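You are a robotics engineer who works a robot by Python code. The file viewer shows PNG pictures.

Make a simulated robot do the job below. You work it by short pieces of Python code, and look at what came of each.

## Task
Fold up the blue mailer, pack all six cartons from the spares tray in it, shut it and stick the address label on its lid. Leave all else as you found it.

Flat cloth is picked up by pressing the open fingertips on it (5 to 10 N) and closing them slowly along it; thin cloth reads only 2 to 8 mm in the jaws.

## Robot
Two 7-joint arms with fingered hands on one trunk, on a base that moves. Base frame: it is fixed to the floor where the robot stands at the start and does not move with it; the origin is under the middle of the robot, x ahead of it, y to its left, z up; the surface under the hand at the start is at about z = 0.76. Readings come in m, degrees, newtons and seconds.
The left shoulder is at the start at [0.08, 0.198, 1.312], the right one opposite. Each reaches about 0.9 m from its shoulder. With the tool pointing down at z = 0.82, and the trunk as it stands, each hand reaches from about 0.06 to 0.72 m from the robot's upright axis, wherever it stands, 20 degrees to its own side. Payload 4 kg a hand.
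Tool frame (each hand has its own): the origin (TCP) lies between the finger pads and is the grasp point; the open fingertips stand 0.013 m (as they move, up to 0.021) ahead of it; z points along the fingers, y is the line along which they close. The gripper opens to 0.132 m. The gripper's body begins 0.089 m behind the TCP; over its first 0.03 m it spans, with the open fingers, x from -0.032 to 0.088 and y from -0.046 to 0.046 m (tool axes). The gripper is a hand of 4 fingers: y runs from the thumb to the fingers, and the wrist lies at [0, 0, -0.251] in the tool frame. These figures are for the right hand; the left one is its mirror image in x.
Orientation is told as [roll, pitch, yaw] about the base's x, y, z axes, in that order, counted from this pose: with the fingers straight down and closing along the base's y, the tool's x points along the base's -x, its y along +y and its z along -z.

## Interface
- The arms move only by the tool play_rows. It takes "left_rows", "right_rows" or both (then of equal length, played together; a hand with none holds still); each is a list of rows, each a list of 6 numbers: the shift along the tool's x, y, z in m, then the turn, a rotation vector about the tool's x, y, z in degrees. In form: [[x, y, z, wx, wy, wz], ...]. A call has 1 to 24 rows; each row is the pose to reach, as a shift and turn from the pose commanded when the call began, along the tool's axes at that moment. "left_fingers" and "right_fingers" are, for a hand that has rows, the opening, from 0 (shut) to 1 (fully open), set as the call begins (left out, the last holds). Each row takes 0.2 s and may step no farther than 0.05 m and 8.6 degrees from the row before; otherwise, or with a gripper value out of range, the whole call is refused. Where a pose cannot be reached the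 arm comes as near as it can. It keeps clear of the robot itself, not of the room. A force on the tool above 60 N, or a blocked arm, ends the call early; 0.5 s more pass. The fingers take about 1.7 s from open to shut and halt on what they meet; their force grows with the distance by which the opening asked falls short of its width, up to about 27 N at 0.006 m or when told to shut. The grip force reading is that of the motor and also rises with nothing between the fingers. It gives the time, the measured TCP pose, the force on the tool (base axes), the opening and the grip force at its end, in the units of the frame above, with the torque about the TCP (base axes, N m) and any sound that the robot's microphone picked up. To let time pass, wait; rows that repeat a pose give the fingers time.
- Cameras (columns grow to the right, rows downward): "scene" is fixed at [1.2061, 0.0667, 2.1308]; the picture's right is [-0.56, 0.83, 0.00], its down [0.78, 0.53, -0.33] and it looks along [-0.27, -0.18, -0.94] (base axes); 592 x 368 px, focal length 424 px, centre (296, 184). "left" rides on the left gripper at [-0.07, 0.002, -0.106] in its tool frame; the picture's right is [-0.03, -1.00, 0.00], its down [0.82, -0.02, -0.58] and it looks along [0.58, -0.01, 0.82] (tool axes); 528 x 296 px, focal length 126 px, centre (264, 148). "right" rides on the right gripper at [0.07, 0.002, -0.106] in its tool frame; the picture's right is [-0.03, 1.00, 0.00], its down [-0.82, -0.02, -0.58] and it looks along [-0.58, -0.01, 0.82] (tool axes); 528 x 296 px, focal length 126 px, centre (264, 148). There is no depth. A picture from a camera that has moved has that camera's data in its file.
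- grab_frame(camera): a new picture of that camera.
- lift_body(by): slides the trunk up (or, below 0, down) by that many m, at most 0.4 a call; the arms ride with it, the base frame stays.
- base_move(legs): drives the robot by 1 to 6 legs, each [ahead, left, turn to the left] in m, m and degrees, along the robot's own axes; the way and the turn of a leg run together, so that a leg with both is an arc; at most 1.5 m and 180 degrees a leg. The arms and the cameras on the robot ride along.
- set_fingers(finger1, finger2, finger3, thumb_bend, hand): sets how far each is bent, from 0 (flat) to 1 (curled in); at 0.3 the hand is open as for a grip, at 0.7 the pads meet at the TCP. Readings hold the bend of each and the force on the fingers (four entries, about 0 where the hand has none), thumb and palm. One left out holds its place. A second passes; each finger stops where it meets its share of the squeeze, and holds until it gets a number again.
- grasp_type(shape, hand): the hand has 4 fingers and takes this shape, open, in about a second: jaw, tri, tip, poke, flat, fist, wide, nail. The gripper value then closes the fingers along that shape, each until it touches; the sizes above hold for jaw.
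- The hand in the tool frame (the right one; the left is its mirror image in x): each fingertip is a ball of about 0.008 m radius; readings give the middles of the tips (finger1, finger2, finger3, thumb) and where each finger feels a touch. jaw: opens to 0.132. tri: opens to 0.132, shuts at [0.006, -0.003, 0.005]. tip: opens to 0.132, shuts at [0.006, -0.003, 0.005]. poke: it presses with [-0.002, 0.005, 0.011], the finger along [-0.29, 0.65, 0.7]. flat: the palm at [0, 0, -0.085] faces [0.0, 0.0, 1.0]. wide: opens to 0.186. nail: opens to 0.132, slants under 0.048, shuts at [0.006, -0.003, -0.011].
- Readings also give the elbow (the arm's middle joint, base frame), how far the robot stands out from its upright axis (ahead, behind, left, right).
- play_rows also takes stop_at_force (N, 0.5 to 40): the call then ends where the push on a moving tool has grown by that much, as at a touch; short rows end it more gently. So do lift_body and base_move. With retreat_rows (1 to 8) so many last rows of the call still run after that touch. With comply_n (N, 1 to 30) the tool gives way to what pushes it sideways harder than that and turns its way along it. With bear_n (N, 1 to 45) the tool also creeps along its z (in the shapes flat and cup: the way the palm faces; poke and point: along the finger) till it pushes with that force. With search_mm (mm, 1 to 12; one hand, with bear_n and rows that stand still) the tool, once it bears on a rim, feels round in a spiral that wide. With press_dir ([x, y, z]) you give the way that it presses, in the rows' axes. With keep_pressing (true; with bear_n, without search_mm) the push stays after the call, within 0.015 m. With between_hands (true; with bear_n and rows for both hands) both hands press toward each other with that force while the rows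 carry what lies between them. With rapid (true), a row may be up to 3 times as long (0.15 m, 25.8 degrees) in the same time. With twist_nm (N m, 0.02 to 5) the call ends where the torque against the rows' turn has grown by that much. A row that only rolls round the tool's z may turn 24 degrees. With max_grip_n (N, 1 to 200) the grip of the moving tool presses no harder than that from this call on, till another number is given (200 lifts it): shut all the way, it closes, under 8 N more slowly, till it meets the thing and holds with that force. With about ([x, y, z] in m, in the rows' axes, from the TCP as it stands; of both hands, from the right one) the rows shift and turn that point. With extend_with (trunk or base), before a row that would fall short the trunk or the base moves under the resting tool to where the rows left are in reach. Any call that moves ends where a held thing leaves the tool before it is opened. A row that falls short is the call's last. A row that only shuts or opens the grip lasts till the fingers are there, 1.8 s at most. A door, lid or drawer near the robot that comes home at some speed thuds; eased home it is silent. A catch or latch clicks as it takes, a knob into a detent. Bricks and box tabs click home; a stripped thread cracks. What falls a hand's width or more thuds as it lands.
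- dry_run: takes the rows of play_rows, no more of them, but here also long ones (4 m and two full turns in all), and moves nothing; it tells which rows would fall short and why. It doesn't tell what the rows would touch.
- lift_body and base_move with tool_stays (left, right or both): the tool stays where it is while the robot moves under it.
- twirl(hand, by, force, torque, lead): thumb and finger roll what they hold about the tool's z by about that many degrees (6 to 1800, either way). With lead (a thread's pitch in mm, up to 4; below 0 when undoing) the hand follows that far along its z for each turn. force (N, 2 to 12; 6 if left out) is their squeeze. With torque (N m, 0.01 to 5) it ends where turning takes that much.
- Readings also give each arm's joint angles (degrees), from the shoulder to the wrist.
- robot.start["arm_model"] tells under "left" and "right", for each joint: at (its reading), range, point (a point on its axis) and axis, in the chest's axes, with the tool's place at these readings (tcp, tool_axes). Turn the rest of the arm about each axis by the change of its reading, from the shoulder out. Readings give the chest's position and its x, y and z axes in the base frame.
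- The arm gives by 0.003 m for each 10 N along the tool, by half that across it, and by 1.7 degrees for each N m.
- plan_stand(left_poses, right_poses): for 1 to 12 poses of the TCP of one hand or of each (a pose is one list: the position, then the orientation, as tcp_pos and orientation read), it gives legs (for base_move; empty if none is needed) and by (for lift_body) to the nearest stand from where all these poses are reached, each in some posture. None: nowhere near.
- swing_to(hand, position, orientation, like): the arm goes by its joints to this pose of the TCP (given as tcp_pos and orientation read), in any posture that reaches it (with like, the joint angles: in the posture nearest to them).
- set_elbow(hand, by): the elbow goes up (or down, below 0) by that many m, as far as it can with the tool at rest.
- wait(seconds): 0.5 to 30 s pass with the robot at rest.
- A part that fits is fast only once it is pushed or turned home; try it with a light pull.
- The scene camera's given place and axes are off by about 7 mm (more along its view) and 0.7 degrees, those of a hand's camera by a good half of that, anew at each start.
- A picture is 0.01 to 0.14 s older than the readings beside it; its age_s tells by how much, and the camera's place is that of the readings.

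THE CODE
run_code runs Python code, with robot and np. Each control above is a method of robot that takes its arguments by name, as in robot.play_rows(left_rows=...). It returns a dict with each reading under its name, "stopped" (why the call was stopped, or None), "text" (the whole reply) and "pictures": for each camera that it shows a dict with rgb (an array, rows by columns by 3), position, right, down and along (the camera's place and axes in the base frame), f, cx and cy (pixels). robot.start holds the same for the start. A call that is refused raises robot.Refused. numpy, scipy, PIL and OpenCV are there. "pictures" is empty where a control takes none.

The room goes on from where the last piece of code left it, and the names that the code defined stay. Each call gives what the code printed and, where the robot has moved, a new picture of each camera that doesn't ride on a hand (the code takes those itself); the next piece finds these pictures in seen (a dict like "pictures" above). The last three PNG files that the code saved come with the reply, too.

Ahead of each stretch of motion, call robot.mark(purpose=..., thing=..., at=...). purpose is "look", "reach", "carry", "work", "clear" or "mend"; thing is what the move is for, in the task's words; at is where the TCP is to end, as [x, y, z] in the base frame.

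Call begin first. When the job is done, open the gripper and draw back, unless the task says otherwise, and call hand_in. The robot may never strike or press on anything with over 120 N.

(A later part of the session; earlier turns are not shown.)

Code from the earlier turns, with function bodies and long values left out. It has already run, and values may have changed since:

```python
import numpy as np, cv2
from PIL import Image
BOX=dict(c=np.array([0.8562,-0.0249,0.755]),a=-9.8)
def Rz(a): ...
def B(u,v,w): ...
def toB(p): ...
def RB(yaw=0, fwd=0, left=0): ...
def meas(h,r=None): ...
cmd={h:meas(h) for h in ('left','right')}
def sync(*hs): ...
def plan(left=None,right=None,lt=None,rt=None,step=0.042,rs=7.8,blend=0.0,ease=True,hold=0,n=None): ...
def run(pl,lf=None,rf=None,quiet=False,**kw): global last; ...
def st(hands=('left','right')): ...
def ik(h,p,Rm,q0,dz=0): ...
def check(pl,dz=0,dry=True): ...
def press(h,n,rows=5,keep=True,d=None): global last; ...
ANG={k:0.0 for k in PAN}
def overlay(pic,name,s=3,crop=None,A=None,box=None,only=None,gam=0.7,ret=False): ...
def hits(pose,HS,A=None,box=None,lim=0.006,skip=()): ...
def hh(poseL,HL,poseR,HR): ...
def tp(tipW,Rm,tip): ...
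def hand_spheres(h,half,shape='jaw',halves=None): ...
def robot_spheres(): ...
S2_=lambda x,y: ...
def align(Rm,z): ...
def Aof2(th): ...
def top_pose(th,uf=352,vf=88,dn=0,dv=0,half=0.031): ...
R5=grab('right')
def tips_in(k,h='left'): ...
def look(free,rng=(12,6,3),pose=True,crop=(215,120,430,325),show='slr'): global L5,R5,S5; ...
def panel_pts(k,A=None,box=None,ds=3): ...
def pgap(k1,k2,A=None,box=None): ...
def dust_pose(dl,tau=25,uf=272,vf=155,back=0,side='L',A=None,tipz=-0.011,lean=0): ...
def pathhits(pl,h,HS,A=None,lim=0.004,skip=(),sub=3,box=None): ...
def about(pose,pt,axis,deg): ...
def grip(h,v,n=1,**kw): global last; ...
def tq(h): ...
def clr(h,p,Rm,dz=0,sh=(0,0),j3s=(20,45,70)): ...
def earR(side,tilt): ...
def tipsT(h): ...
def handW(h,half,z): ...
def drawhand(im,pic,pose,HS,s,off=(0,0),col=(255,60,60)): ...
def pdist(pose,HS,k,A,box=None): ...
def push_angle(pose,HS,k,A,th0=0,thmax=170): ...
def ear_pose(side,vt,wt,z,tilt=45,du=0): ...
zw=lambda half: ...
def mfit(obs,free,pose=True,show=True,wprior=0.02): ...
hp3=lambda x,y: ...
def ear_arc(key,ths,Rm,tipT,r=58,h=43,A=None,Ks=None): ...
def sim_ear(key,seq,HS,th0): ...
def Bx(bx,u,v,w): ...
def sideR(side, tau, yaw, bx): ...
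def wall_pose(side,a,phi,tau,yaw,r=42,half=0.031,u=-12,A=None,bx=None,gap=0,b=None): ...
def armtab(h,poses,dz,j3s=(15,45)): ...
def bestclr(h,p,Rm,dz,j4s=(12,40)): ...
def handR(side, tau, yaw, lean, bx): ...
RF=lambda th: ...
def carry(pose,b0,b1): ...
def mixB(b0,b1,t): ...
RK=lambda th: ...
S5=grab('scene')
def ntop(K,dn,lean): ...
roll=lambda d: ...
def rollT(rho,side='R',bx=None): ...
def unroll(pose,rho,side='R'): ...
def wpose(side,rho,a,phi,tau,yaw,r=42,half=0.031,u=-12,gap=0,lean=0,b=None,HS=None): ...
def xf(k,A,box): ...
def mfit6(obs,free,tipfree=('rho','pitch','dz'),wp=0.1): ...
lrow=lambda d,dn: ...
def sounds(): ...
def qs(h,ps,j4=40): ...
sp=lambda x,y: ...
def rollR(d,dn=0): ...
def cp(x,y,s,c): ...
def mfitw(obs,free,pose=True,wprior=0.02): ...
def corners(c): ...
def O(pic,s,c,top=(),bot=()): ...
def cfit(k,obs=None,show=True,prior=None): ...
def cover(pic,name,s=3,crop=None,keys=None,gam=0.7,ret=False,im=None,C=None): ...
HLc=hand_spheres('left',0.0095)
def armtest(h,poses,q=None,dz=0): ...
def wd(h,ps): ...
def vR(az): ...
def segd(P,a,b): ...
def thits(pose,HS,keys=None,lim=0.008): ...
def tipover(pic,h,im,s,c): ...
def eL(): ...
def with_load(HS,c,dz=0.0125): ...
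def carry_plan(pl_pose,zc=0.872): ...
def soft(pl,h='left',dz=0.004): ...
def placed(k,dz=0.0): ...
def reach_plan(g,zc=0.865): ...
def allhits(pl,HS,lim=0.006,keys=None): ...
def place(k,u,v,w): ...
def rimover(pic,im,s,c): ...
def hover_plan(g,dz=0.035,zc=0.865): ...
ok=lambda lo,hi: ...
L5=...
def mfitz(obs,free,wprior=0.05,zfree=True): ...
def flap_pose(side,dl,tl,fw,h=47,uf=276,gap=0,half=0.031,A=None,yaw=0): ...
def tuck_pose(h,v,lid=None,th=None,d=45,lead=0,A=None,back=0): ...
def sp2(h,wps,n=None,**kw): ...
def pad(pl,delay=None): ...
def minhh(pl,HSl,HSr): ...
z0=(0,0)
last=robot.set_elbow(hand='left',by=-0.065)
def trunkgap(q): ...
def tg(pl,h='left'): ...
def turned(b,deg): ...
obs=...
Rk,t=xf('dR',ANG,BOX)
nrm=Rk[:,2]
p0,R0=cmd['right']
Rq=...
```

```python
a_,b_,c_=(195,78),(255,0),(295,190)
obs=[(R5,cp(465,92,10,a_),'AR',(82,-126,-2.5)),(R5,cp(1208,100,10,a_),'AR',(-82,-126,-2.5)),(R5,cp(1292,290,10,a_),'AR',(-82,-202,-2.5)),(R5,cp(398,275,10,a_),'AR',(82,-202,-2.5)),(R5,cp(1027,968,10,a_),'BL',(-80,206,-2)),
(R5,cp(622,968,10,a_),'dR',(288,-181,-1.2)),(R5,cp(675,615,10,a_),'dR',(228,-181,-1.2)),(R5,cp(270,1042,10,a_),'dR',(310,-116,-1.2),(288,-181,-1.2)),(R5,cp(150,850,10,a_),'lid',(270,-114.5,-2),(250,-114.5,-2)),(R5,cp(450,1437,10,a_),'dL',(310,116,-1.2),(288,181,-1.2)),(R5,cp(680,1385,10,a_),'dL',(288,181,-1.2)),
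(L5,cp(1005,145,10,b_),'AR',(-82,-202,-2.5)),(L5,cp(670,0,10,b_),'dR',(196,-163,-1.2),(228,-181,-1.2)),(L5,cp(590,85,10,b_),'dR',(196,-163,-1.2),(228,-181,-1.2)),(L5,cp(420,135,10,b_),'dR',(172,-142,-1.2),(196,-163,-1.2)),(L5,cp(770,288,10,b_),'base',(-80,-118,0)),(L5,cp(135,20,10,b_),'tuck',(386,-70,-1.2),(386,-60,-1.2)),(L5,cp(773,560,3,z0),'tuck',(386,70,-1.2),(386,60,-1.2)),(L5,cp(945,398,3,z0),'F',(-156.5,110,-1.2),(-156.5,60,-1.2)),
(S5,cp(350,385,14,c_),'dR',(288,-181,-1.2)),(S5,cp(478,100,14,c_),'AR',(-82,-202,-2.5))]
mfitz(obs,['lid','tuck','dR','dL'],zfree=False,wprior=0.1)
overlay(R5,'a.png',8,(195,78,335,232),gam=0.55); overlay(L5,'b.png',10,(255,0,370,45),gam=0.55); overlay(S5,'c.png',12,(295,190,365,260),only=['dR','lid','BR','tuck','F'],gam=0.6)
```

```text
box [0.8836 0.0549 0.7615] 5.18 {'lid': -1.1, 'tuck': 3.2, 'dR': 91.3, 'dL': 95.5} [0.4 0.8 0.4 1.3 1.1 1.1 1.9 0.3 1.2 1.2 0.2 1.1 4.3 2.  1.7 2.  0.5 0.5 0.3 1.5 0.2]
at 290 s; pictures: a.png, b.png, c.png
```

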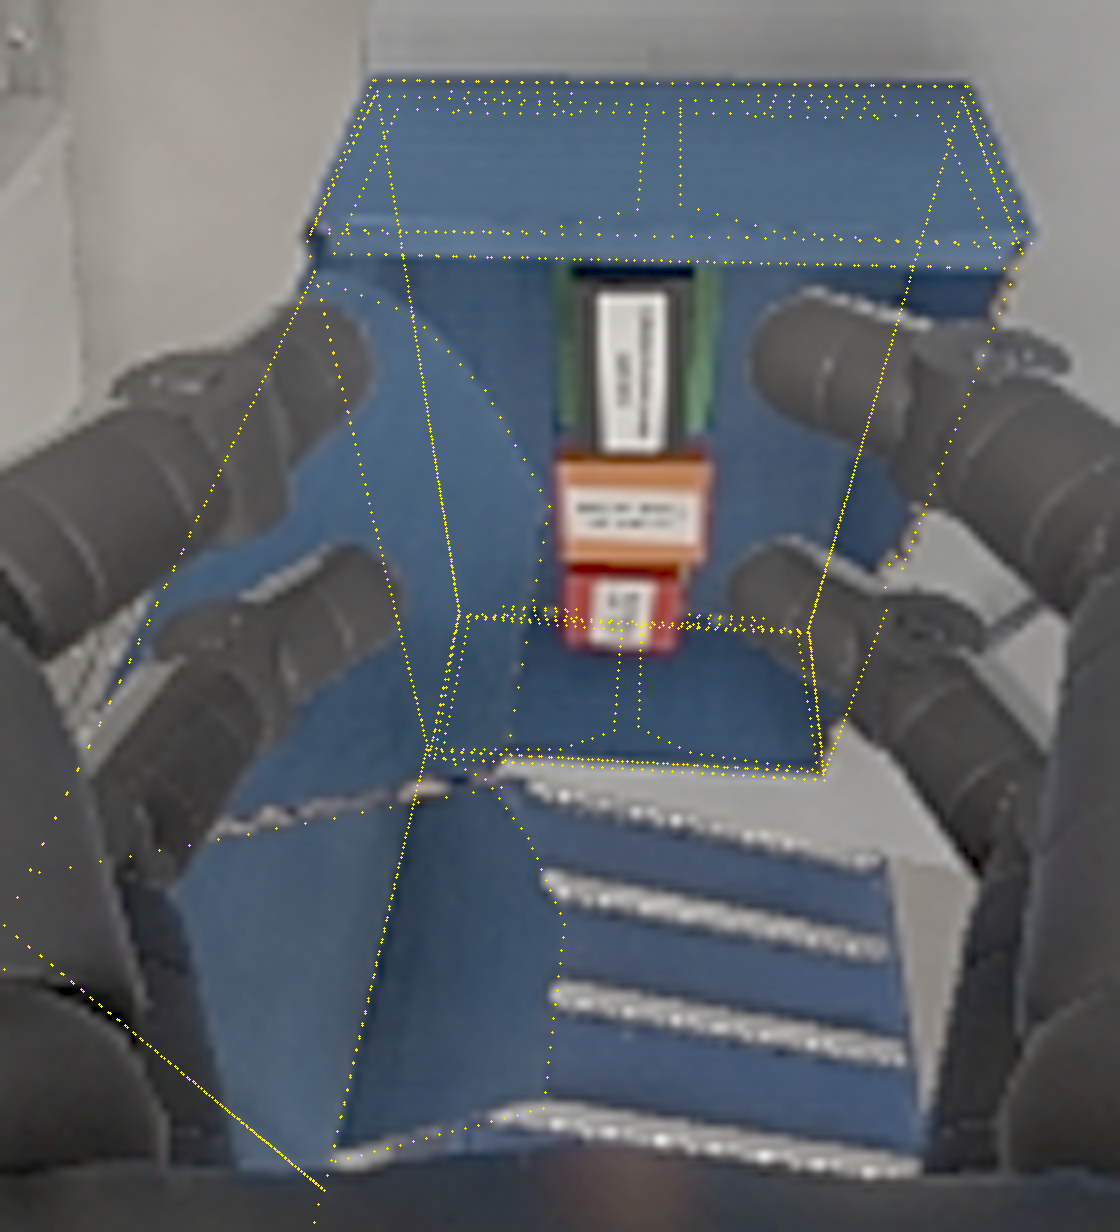

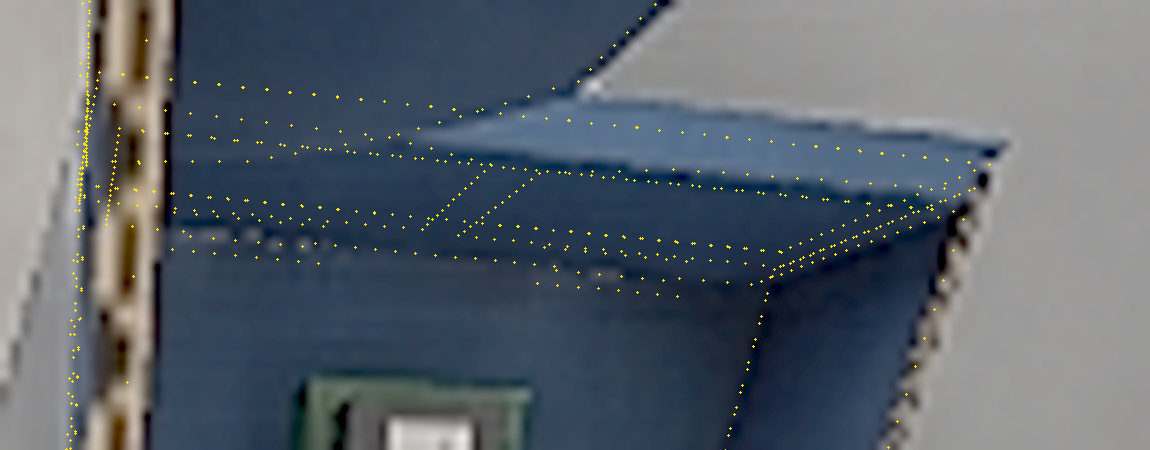

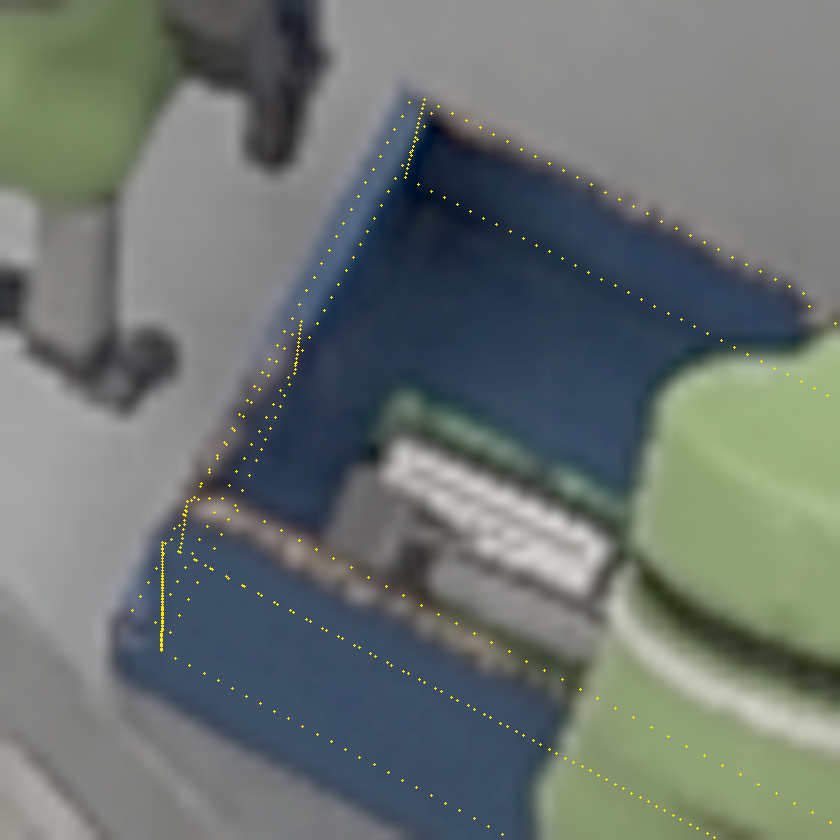

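```python
ANG.update(dL=90,dR=92)
Rh=RB(90,0,20); half=0.058; HRw=hand_spheres('right',half)
def holdpose(dw,v=-0.125): return tp(B(-0.002,v,0.0865+dw),Rh,[-0.018,0,0.005])
hp=holdpose(0.005); print(toB(hp[0]),hits(holdpose(0),HRw,lim=0.008))
pl=plan(right=[(holdpose(0.05,-0.14)[0],Rh),hp],blend=0.02,step=0.035); check(pl); print(pathhits(pl,'right',HRw,lim=0.008))
robot.mark(purpose='reach',thing='right wall of the mailer',at=holdpose(0)[0].tolist())
run(pl,rf=(2*half-0.016)/0.132); look(None,crop=(265,165,450,320),show=''); print([(toB(meas('right')[0]+meas('right')[1]@t)*1000).round(1) for t in tipsT('right')])
im=overlay(R5,None,6,(150,70,400,220),ret=True,only=['AR','BR','F','dR','lid']); Image.fromarray(tipover(R5,'right',im,6,(150,70))).save('r.png'); overlay(L5,'l.png',8,(255,0,400,60),only=['BR','F']); overlay(S5,'s.png',10,(290,180,370,260),only=['BR'])
```

```text
[-0.002  -0.1436  0.09  ] {'eFR/f2.tip': np.float64(5.2), 'eKR/f3.tip': np.float64(4.9), 'dR/f3.m': np.float64(6.7), 'dR/f3.d': np.float64(3.6), 'dR/f3.tip': np.float64(1.6), 'AR/f2.tip': np.float64(0.9), 'AR/f3.tip': np.float64(0.9), 'BR/f2.tip': np.float64(-0.5), 'BR/f3.tip': np.float64(-0.5), 'CR/f2.tip': np.float64(2.7), 'CR/f3.tip': np.float64(2.7)}
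right 5 rows; ik err [0.002 0.    0.089] q end [  -5.    6.   48.   27.   52. -103. -162.]
every row is in reach
right fingertips at the last pose, as now bent (base frame): [[0.864, -0.11, 0.841], [0.86, -0.076, 0.853], [0.921, -0.07, 0.852], [0.925, -0.105, 0.841]]
{'dR/f3.tip': (0.5, 4), 'dR/f3.d': (3.6, 4), 'dR/f3.m': (6.7, 4), 'AR/f2.tip': (5.9, 4), 'AR/f3.tip': (5.9, 4), 'BR/f2.tip': (4.5, 4), 'BR/f3.tip': (4.5, 4), 'CR/f2.tip': (7.1, 4), 'CR/f3.tip': (7.1, 4)}
t 291.7 stopped: None | chest z 1.4073 |  []
  right B [-0.0041 -0.1463  0.0902] err mm [-2.1 -2.6  0.2] 1.0deg F_B [0.9 0.1 0. ] open 0.0994 gf 0.1 ff [0.1, 0.0, 0.0, 0.0, 0.1, 0.0] q [-5.0, 5.2, 48.4, 28.2, 52.0, -104.6, -161.7]
  board clearance 0.087
[array([ -61.2, -162.7,   79. ]), array([ -62.4, -128.7,   91.7]), array([  53.5, -127.2,   91.3]), array([  53.7, -161.6,   79.1])]
at 292 s; pictures: scene, r.png, l.png, s.png
```

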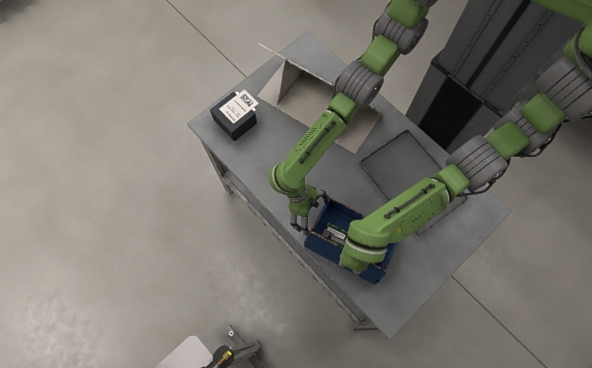

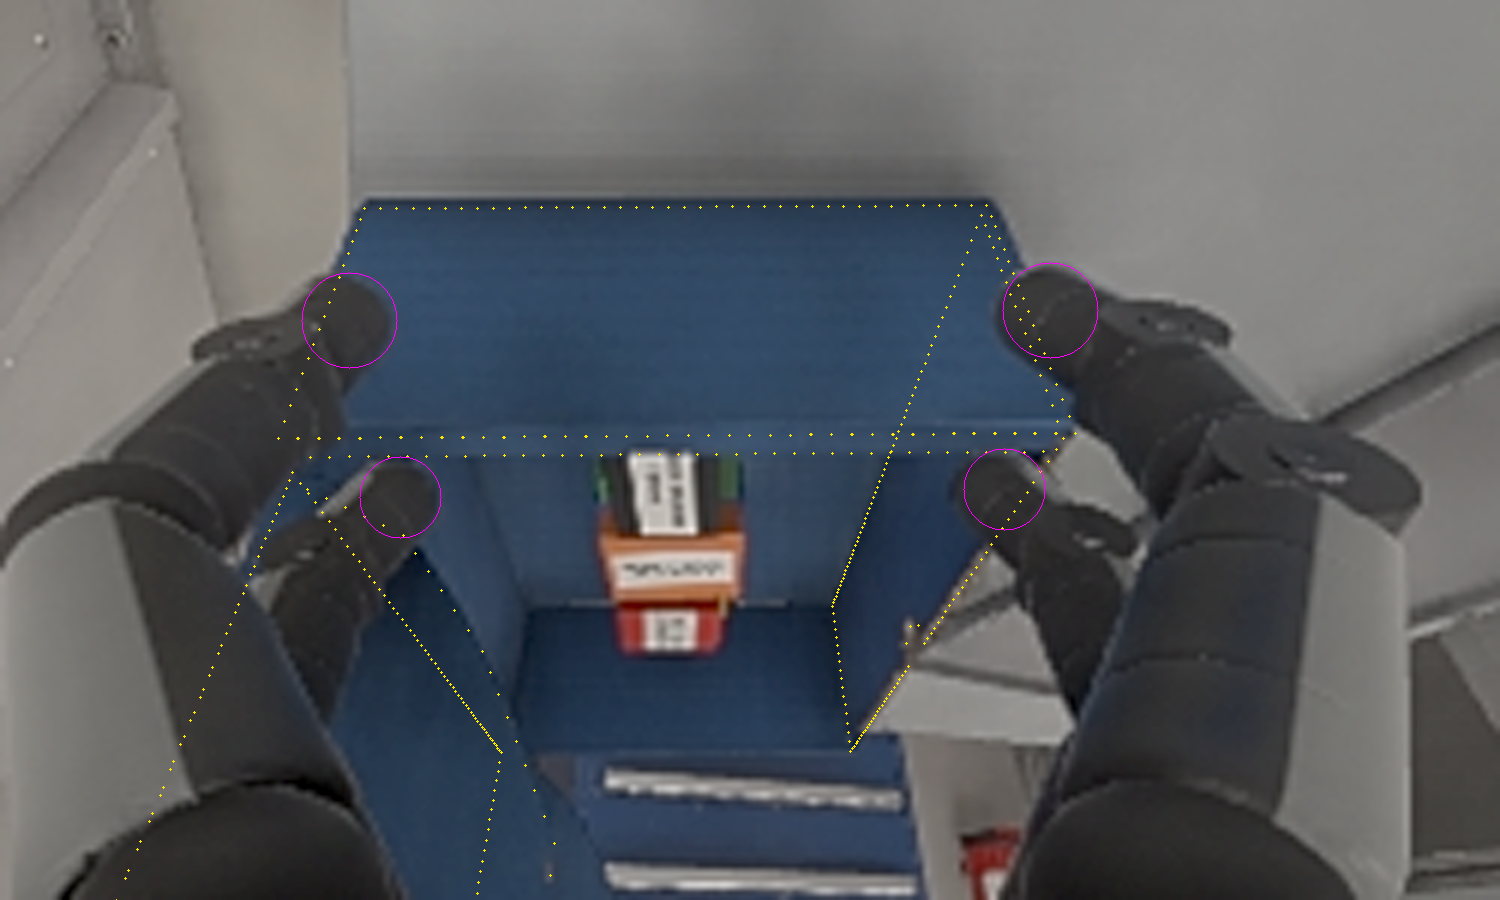

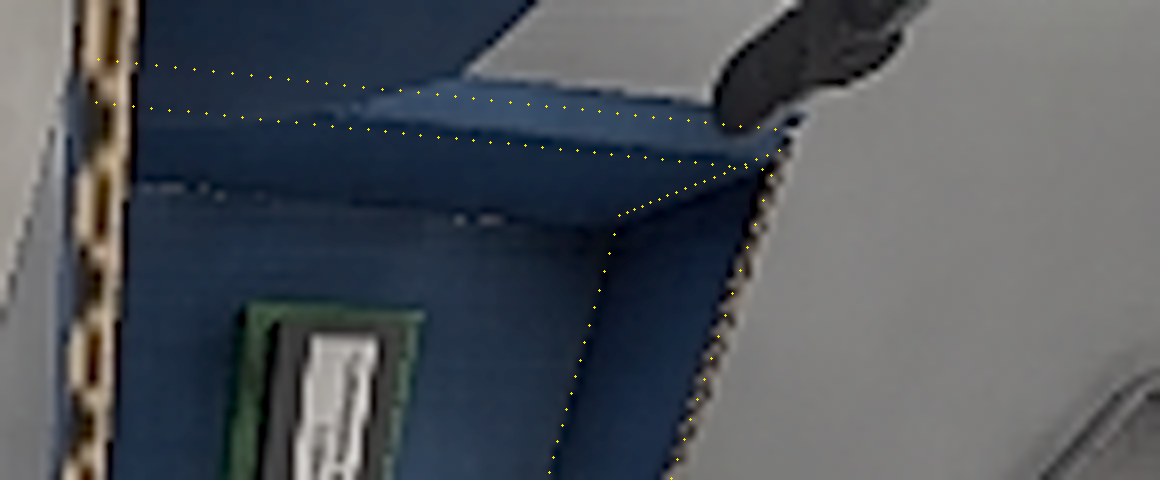

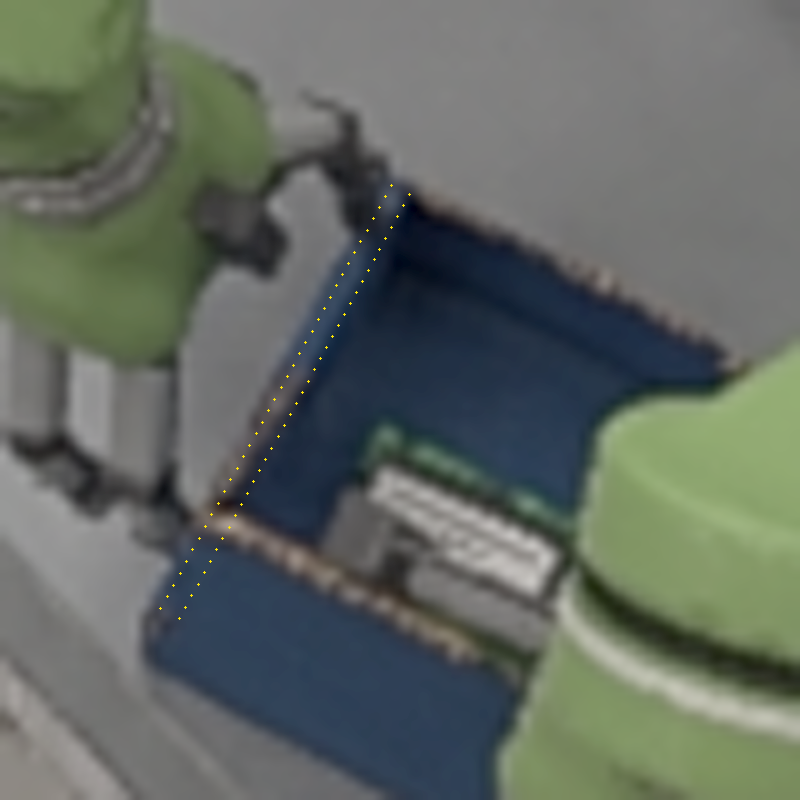

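```python
sync('right')
robot.mark(purpose='work',thing='right wall of the mailer',at=holdpose(0)[0].tolist())
run({'right':[holdpose(0.002),holdpose(-0.002)]})
press('right',18,rows=3); st(('left',)); print([(toB(meas('right')[0]+meas('right')[1]@t)*1000).round(1) for t in tipsT('right')], last['right_touch'])
# tuck fold plan
A0=dict(ANG); holdL=cmd['left']; Rk0,t0=xf('tuck',A0,BOX); relp=(holdL[0]-t0)@Rk0; relR=Rk0.T@holdL[1]; print('pinch in tuck frame',relp*1000)
def tuck_hand(lid,th,lead):
    A_=dict(A0); A_.update(lid=lid,tuck=th); Rk,t=xf('tuck',A_,BOX); p=t+Rk@relp; Rm=Rk@relR; tipw=p+Rm@[0,0,0.005]
    return about((p,Rm),tipw,Rk[:,1],-lead),A_
TS=[(-1.1,3.2,0),(-5,16,3),(-10,34,6),(-15,54,7),(-19,74,8),(-22,92,9),(-24,105,9)]
q=np.array(last['left_joint angles'])
for s in TS:
    ps,A_=tuck_hand(*s); q,ep,er=ik('left',*ps,q); print(s,(toB(ps[0])*1000).round(),(ps[1][:,2]@Rz(BOX['a'])).round(2),round(ep,1),q.round(0),{k:float(v) for k,v in hits(ps,HLc,A_,lim=0.01,skip=('tuck',)).items()},hh(ps,HLc,cmd['right'],HRw)[0])
```

```text
t 292.5 stopped: None | chest z 1.4073 |  []
  right B [-0.0018 -0.1433  0.0849] err mm [0.2 0.4 1.9] 0.4deg F_B [-0.2 -0.7  4.4] open 0.0991 gf 0.0 ff [0.1, 2.0, 2.4, 0.1, 0.0, 0.0] q [-5.3, 6.1, 46.9, 27.9, 51.5, -102.9, -161.8]
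  board clearance 0.087
t 293.6 stopped: None | chest z 1.4075 |  []
  right B [ 0.0014 -0.1441  0.0851] err mm [0. 0. 0.] 0.0deg F_B [-4.1  2.  19.7] open 0.0994 gf 0.0 ff [0.1, 8.2, 10.6, 0.0, 0.0, 0.1] q [-4.9, 7.1, 45.8, 27.6, 51.9, -102.0, -163.0]
  board clearance 0.088
t 293.6 stopped: None | chest z 1.4075 |  []
  left B [0.0906 0.0158 0.2842] err mm [-2.4 -1.2 -1.9] 0.4deg F_B [ 0.1 -0.8  0.7] open 0.0009 gf 27.2 ff [23.5, 25.8, 23.6, 0.1, 25.4, 0.1] q [-9.9, 10.8, 76.2, 14.8, 49.9, -132.1, 77.3]
[array([ -55.7, -159.7,   72.9]), array([ -58.6, -125.5,   86.7]), array([  55.9, -125.5,   86.6]), array([  59.2, -160. ,   74.5])] [None, [-0.0137, 0.0637, 0.0135], [-0.0141, -0.0594, 0.0148], None]
pinch in tuck frame [367.7705  17.0577  -1.8647]
(-1.1, 3.2, 0) [ 93.  17. 286.] [-0.06 -0.   -1.  ] 0.0 [ -10.   12.   75.   14.   50. -132.   77.] {} 137.9
(-5, 16, 3) [ 96.  17. 285.] [ 0.15 -0.   -0.99] 0.0 [ -12.   -2.   80.   29.   39. -124.   73.] {} 128.7
(-10, 34, 6) [ 98.  17. 280.] [ 0.41 -0.   -0.91] 0.0 [ -17.  -18.   79.   48.   22. -108.   68.] {} 115.2
(-15, 54, 7) [100.  17. 270.] [ 0.65 -0.   -0.76] 0.0 [-21. -29.  74.  62.   2. -89.  66.] {} 103.2
(-19, 74, 8) [101.  17. 257.] [ 0.84 -0.   -0.54] 0.0 [-27. -34.  64.  69. -23. -69.  73.] {} 94.9
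(-22, 92, 9) [102.  17. 242.] [ 0.96 -0.   -0.29] 0.0 [-30. -30.  50.  70. -53. -57.  93.] {} 72.4
(-24, 105, 9) [104.  17. 231.] [ 1.  -0.  -0.1] 0.0 [-31. -24.  38.  67. -76. -55. 114.] {} 61.9
at 294 s; pictures: scene
```

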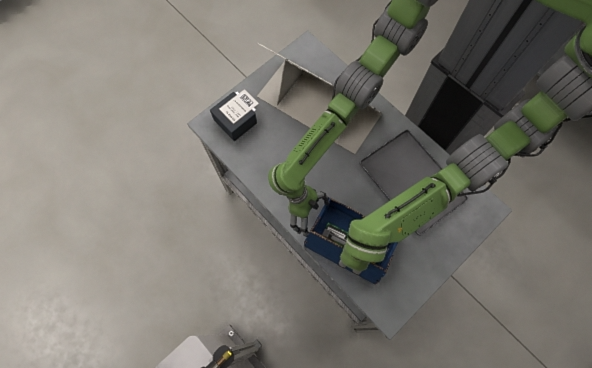

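```python
sync('left'); ANG['tuck']=2.0; A0=dict(ANG); holdL=cmd['left']; Rk0,t0=xf('tuck',A0,BOX); relp=(holdL[0]-t0)@Rk0; relR=Rk0.T@holdL[1]; print(relp*1000); relp[2]=-0.00125
TS=[(-5,16,3),(-10,34,6),(-15,54,8),(-19,74,9),(-22,92,10),(-24,105,10)]
pl=plan(left=[tuck_hand(*s)[0] for s in TS],rs=7.0); check(pl)
robot.mark(purpose='work',thing='tuck flap of the lid',at=pl['left'][-1][0].tolist())
run(pl); st(('right',)); print(tq('left'),np.round(tipsT('left'),4)); ANG.update(lid=-24,tuck=105); look(None,crop=(265,165,450,320),show='slr')
```

```text
[365.9052  15.8451   1.6123]
left 14 rows; ik err [0.002 0.003 0.169] q end [-31. -22.  36.  65. -81. -56. 119.]
every row is in reach
left fingertips at the last pose, as now bent (base frame): [[0.995, 0.064, 0.999], [0.992, 0.1, 0.999], [0.991, 0.099, 0.987], [0.994, 0.063, 0.987]]
t 296.9 stopped: None | chest z 1.4069 |  []
  left B [0.1035 0.0158 0.2352] err mm [-2.5 -0.1  5.3] 0.3deg F_B [-1.1 -1.2  3. ] open 0.0011 gf 27.2 ff [24.5, 27.1, 22.8, 0.1, 26.2, 0.0] q [-31.1, -22.7, 36.6, 66.0, -80.4, -55.6, 117.4]
t 296.9 stopped: None | chest z 1.4069 |  []
  right B [ 0.0004 -0.1451  0.0841] err mm [-1. -1. -1.] 0.7deg F_B [ 1.4  0.7 19.5] open 0.1014 gf 0.1 ff [0.0, 12.0, 6.4, 0.0, 0.0, 0.1] q [-4.9, 8.4, 44.9, 26.7, 51.7, -102.0, -162.6]
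  board clearance 0.090
[ 0.16  0.1  -0.1 ] [[-0.0175  0.007   0.005 ]
 [ 0.0179  0.0083  0.0053]
 [ 0.0175 -0.0038  0.0042]
 [-0.0187 -0.0053  0.003 ]]
at 297 s; pictures: scene, s.png, l.png, r.png
```

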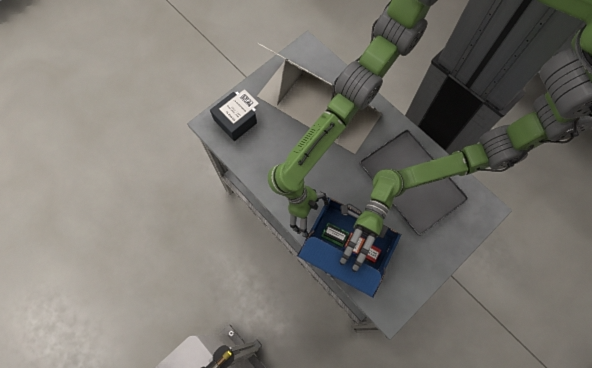

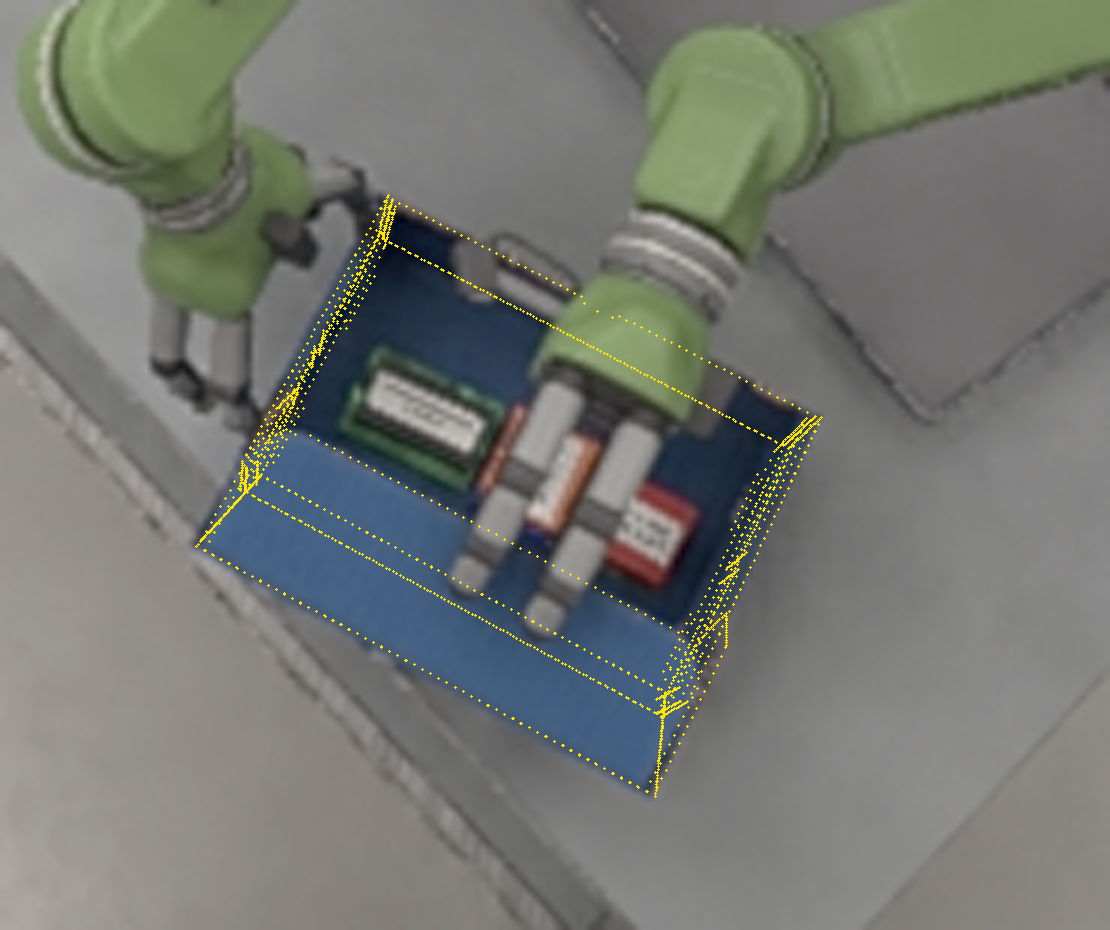

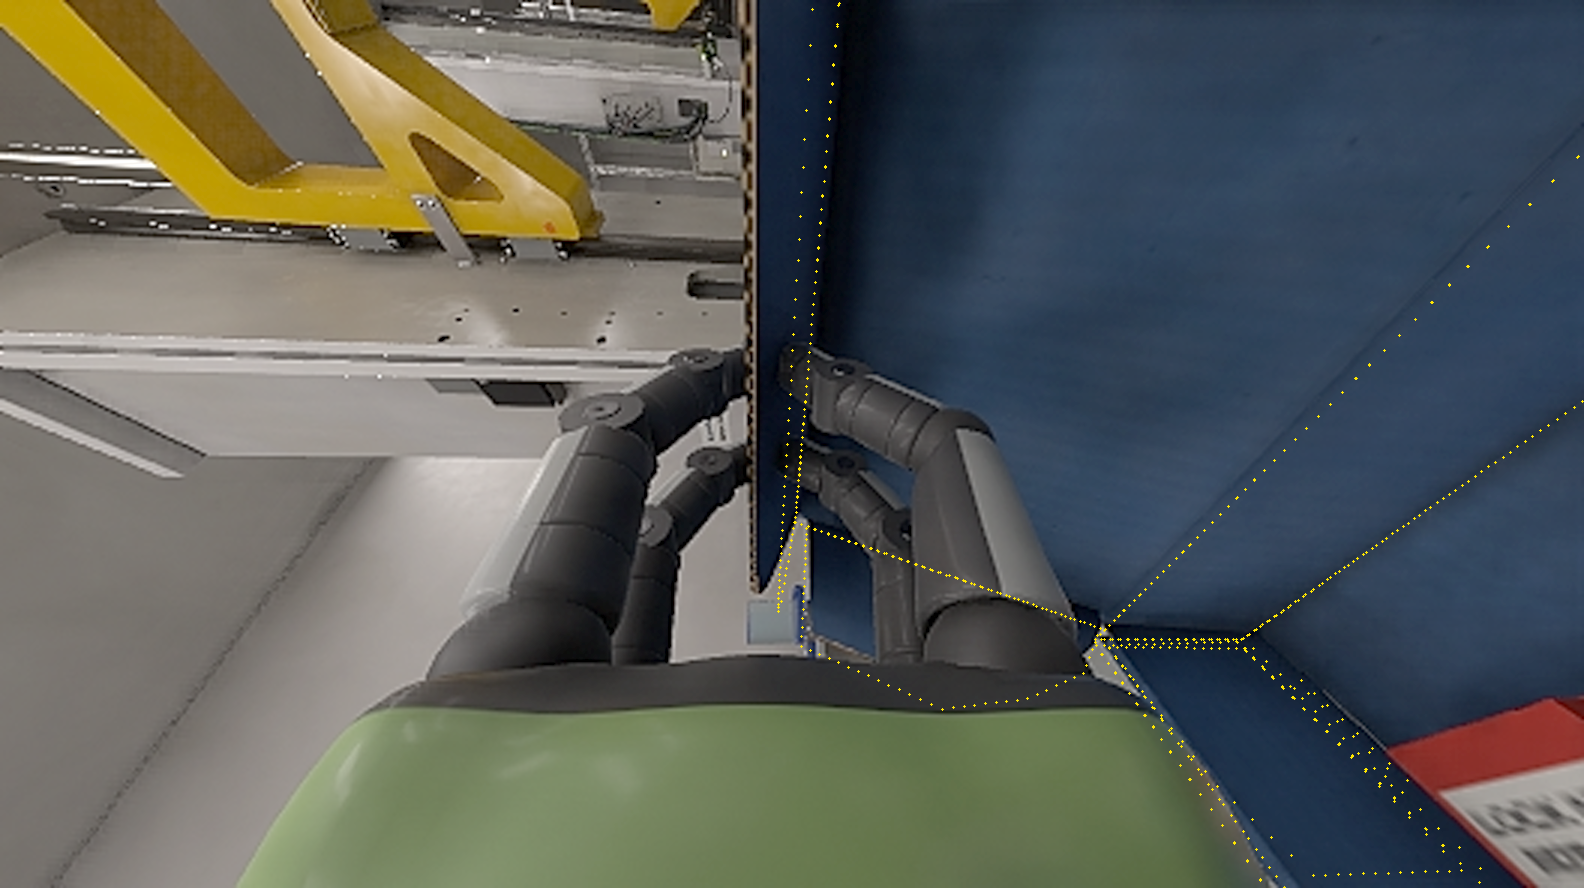

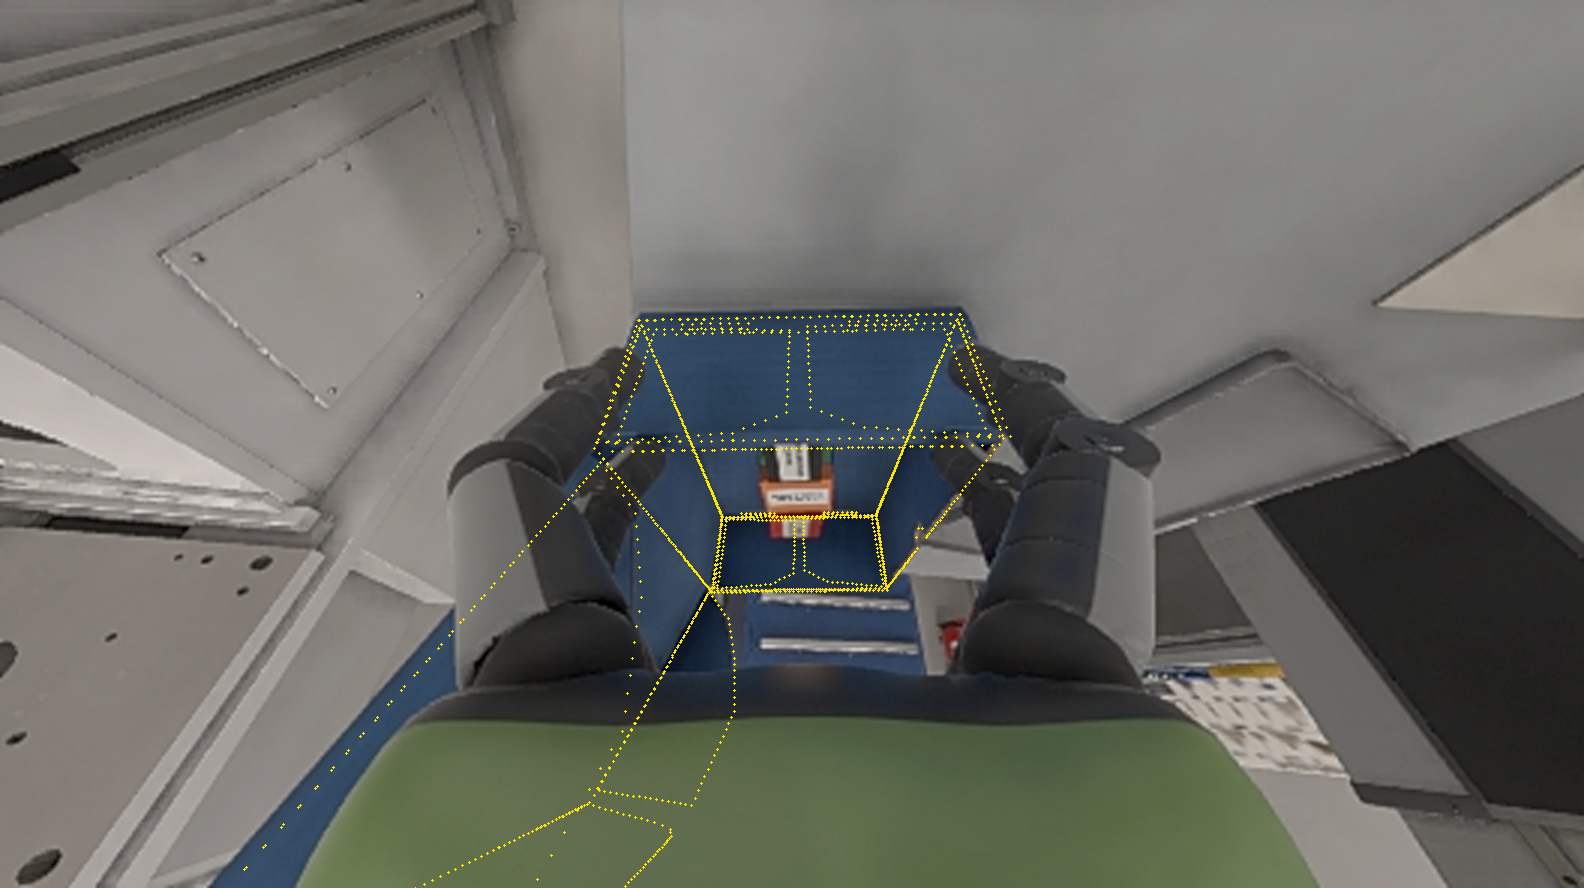

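```python
p0,R0=cmd['left']
TS=[(-20,90,5),(-15,74,2),(-10,60,0)]
back=[(tuck_hand(*s)[0][0]-[0,0,0.003],tuck_hand(*s)[0][1]) for s in TS]
first=[(p0-[0,0,0.0045],R0)]*2
sv=cmd['left']; cmd['left']=first[0]; rest=plan(left=back,rs=7.5)['left']; cmd['left']=sv
pl={'left':first+rest}
robot.mark(purpose='work',thing='tuck flap of the lid',at=rest[-1][0].tolist())
run(pl); print(tq('left'))
robot.mark(purpose='clear',thing='tuck flap of the lid',at=rest[-1][0].tolist())
grip('left',0.046/0.186,1); st(('right',)); ANG.update(lid=-10,tuck=60); look(None,crop=(265,165,450,320),show='slr')
```

```text
t 299.2 stopped: None | chest z 1.4068 |  []
  left B [0.0807 0.0159 0.2662] err mm [-0.3  0.1  3.3] 0.5deg F_B [-0.6 -3.5  0.7] open 0.0 gf 26.9 ff [23.1, 25.7, 23.6, 0.1, 25.0, 0.0] q [-25.3, -35.0, 71.5, 68.9, -6.1, -83.7, 68.6]
[ 0.01 -0.02 -0.1 ]
t 301.9 stopped: None | chest z 1.4069 |  []
  left B [0.081  0.0163 0.2652] err mm [-0.1  0.5  2.3] 0.2deg F_B [-0.3 -0.4  0.4] open 0.0468 gf 0.0 ff [0.0, 0.0, 0.0, 0.0, 0.1, 0.0] q [-25.3, -34.7, 71.4, 68.6, -6.2, -83.8, 69.0]
t 301.9 stopped: None | chest z 1.4069 |  []
  right B [ 0.0003 -0.1455  0.0839] err mm [-1.1 -1.4 -1.2] 0.5deg F_B [-1.6 -2.4 18.1] open 0.0999 gf 0.1 ff [0.0, 10.1, 7.3, 0.0, 0.0, 0.0] q [-4.9, 8.1, 45.1, 26.9, 51.8, -102.3, -162.9]
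  board clearance 0.089
at 302 s; pictures: scene, s.png, l.png, r.png
```

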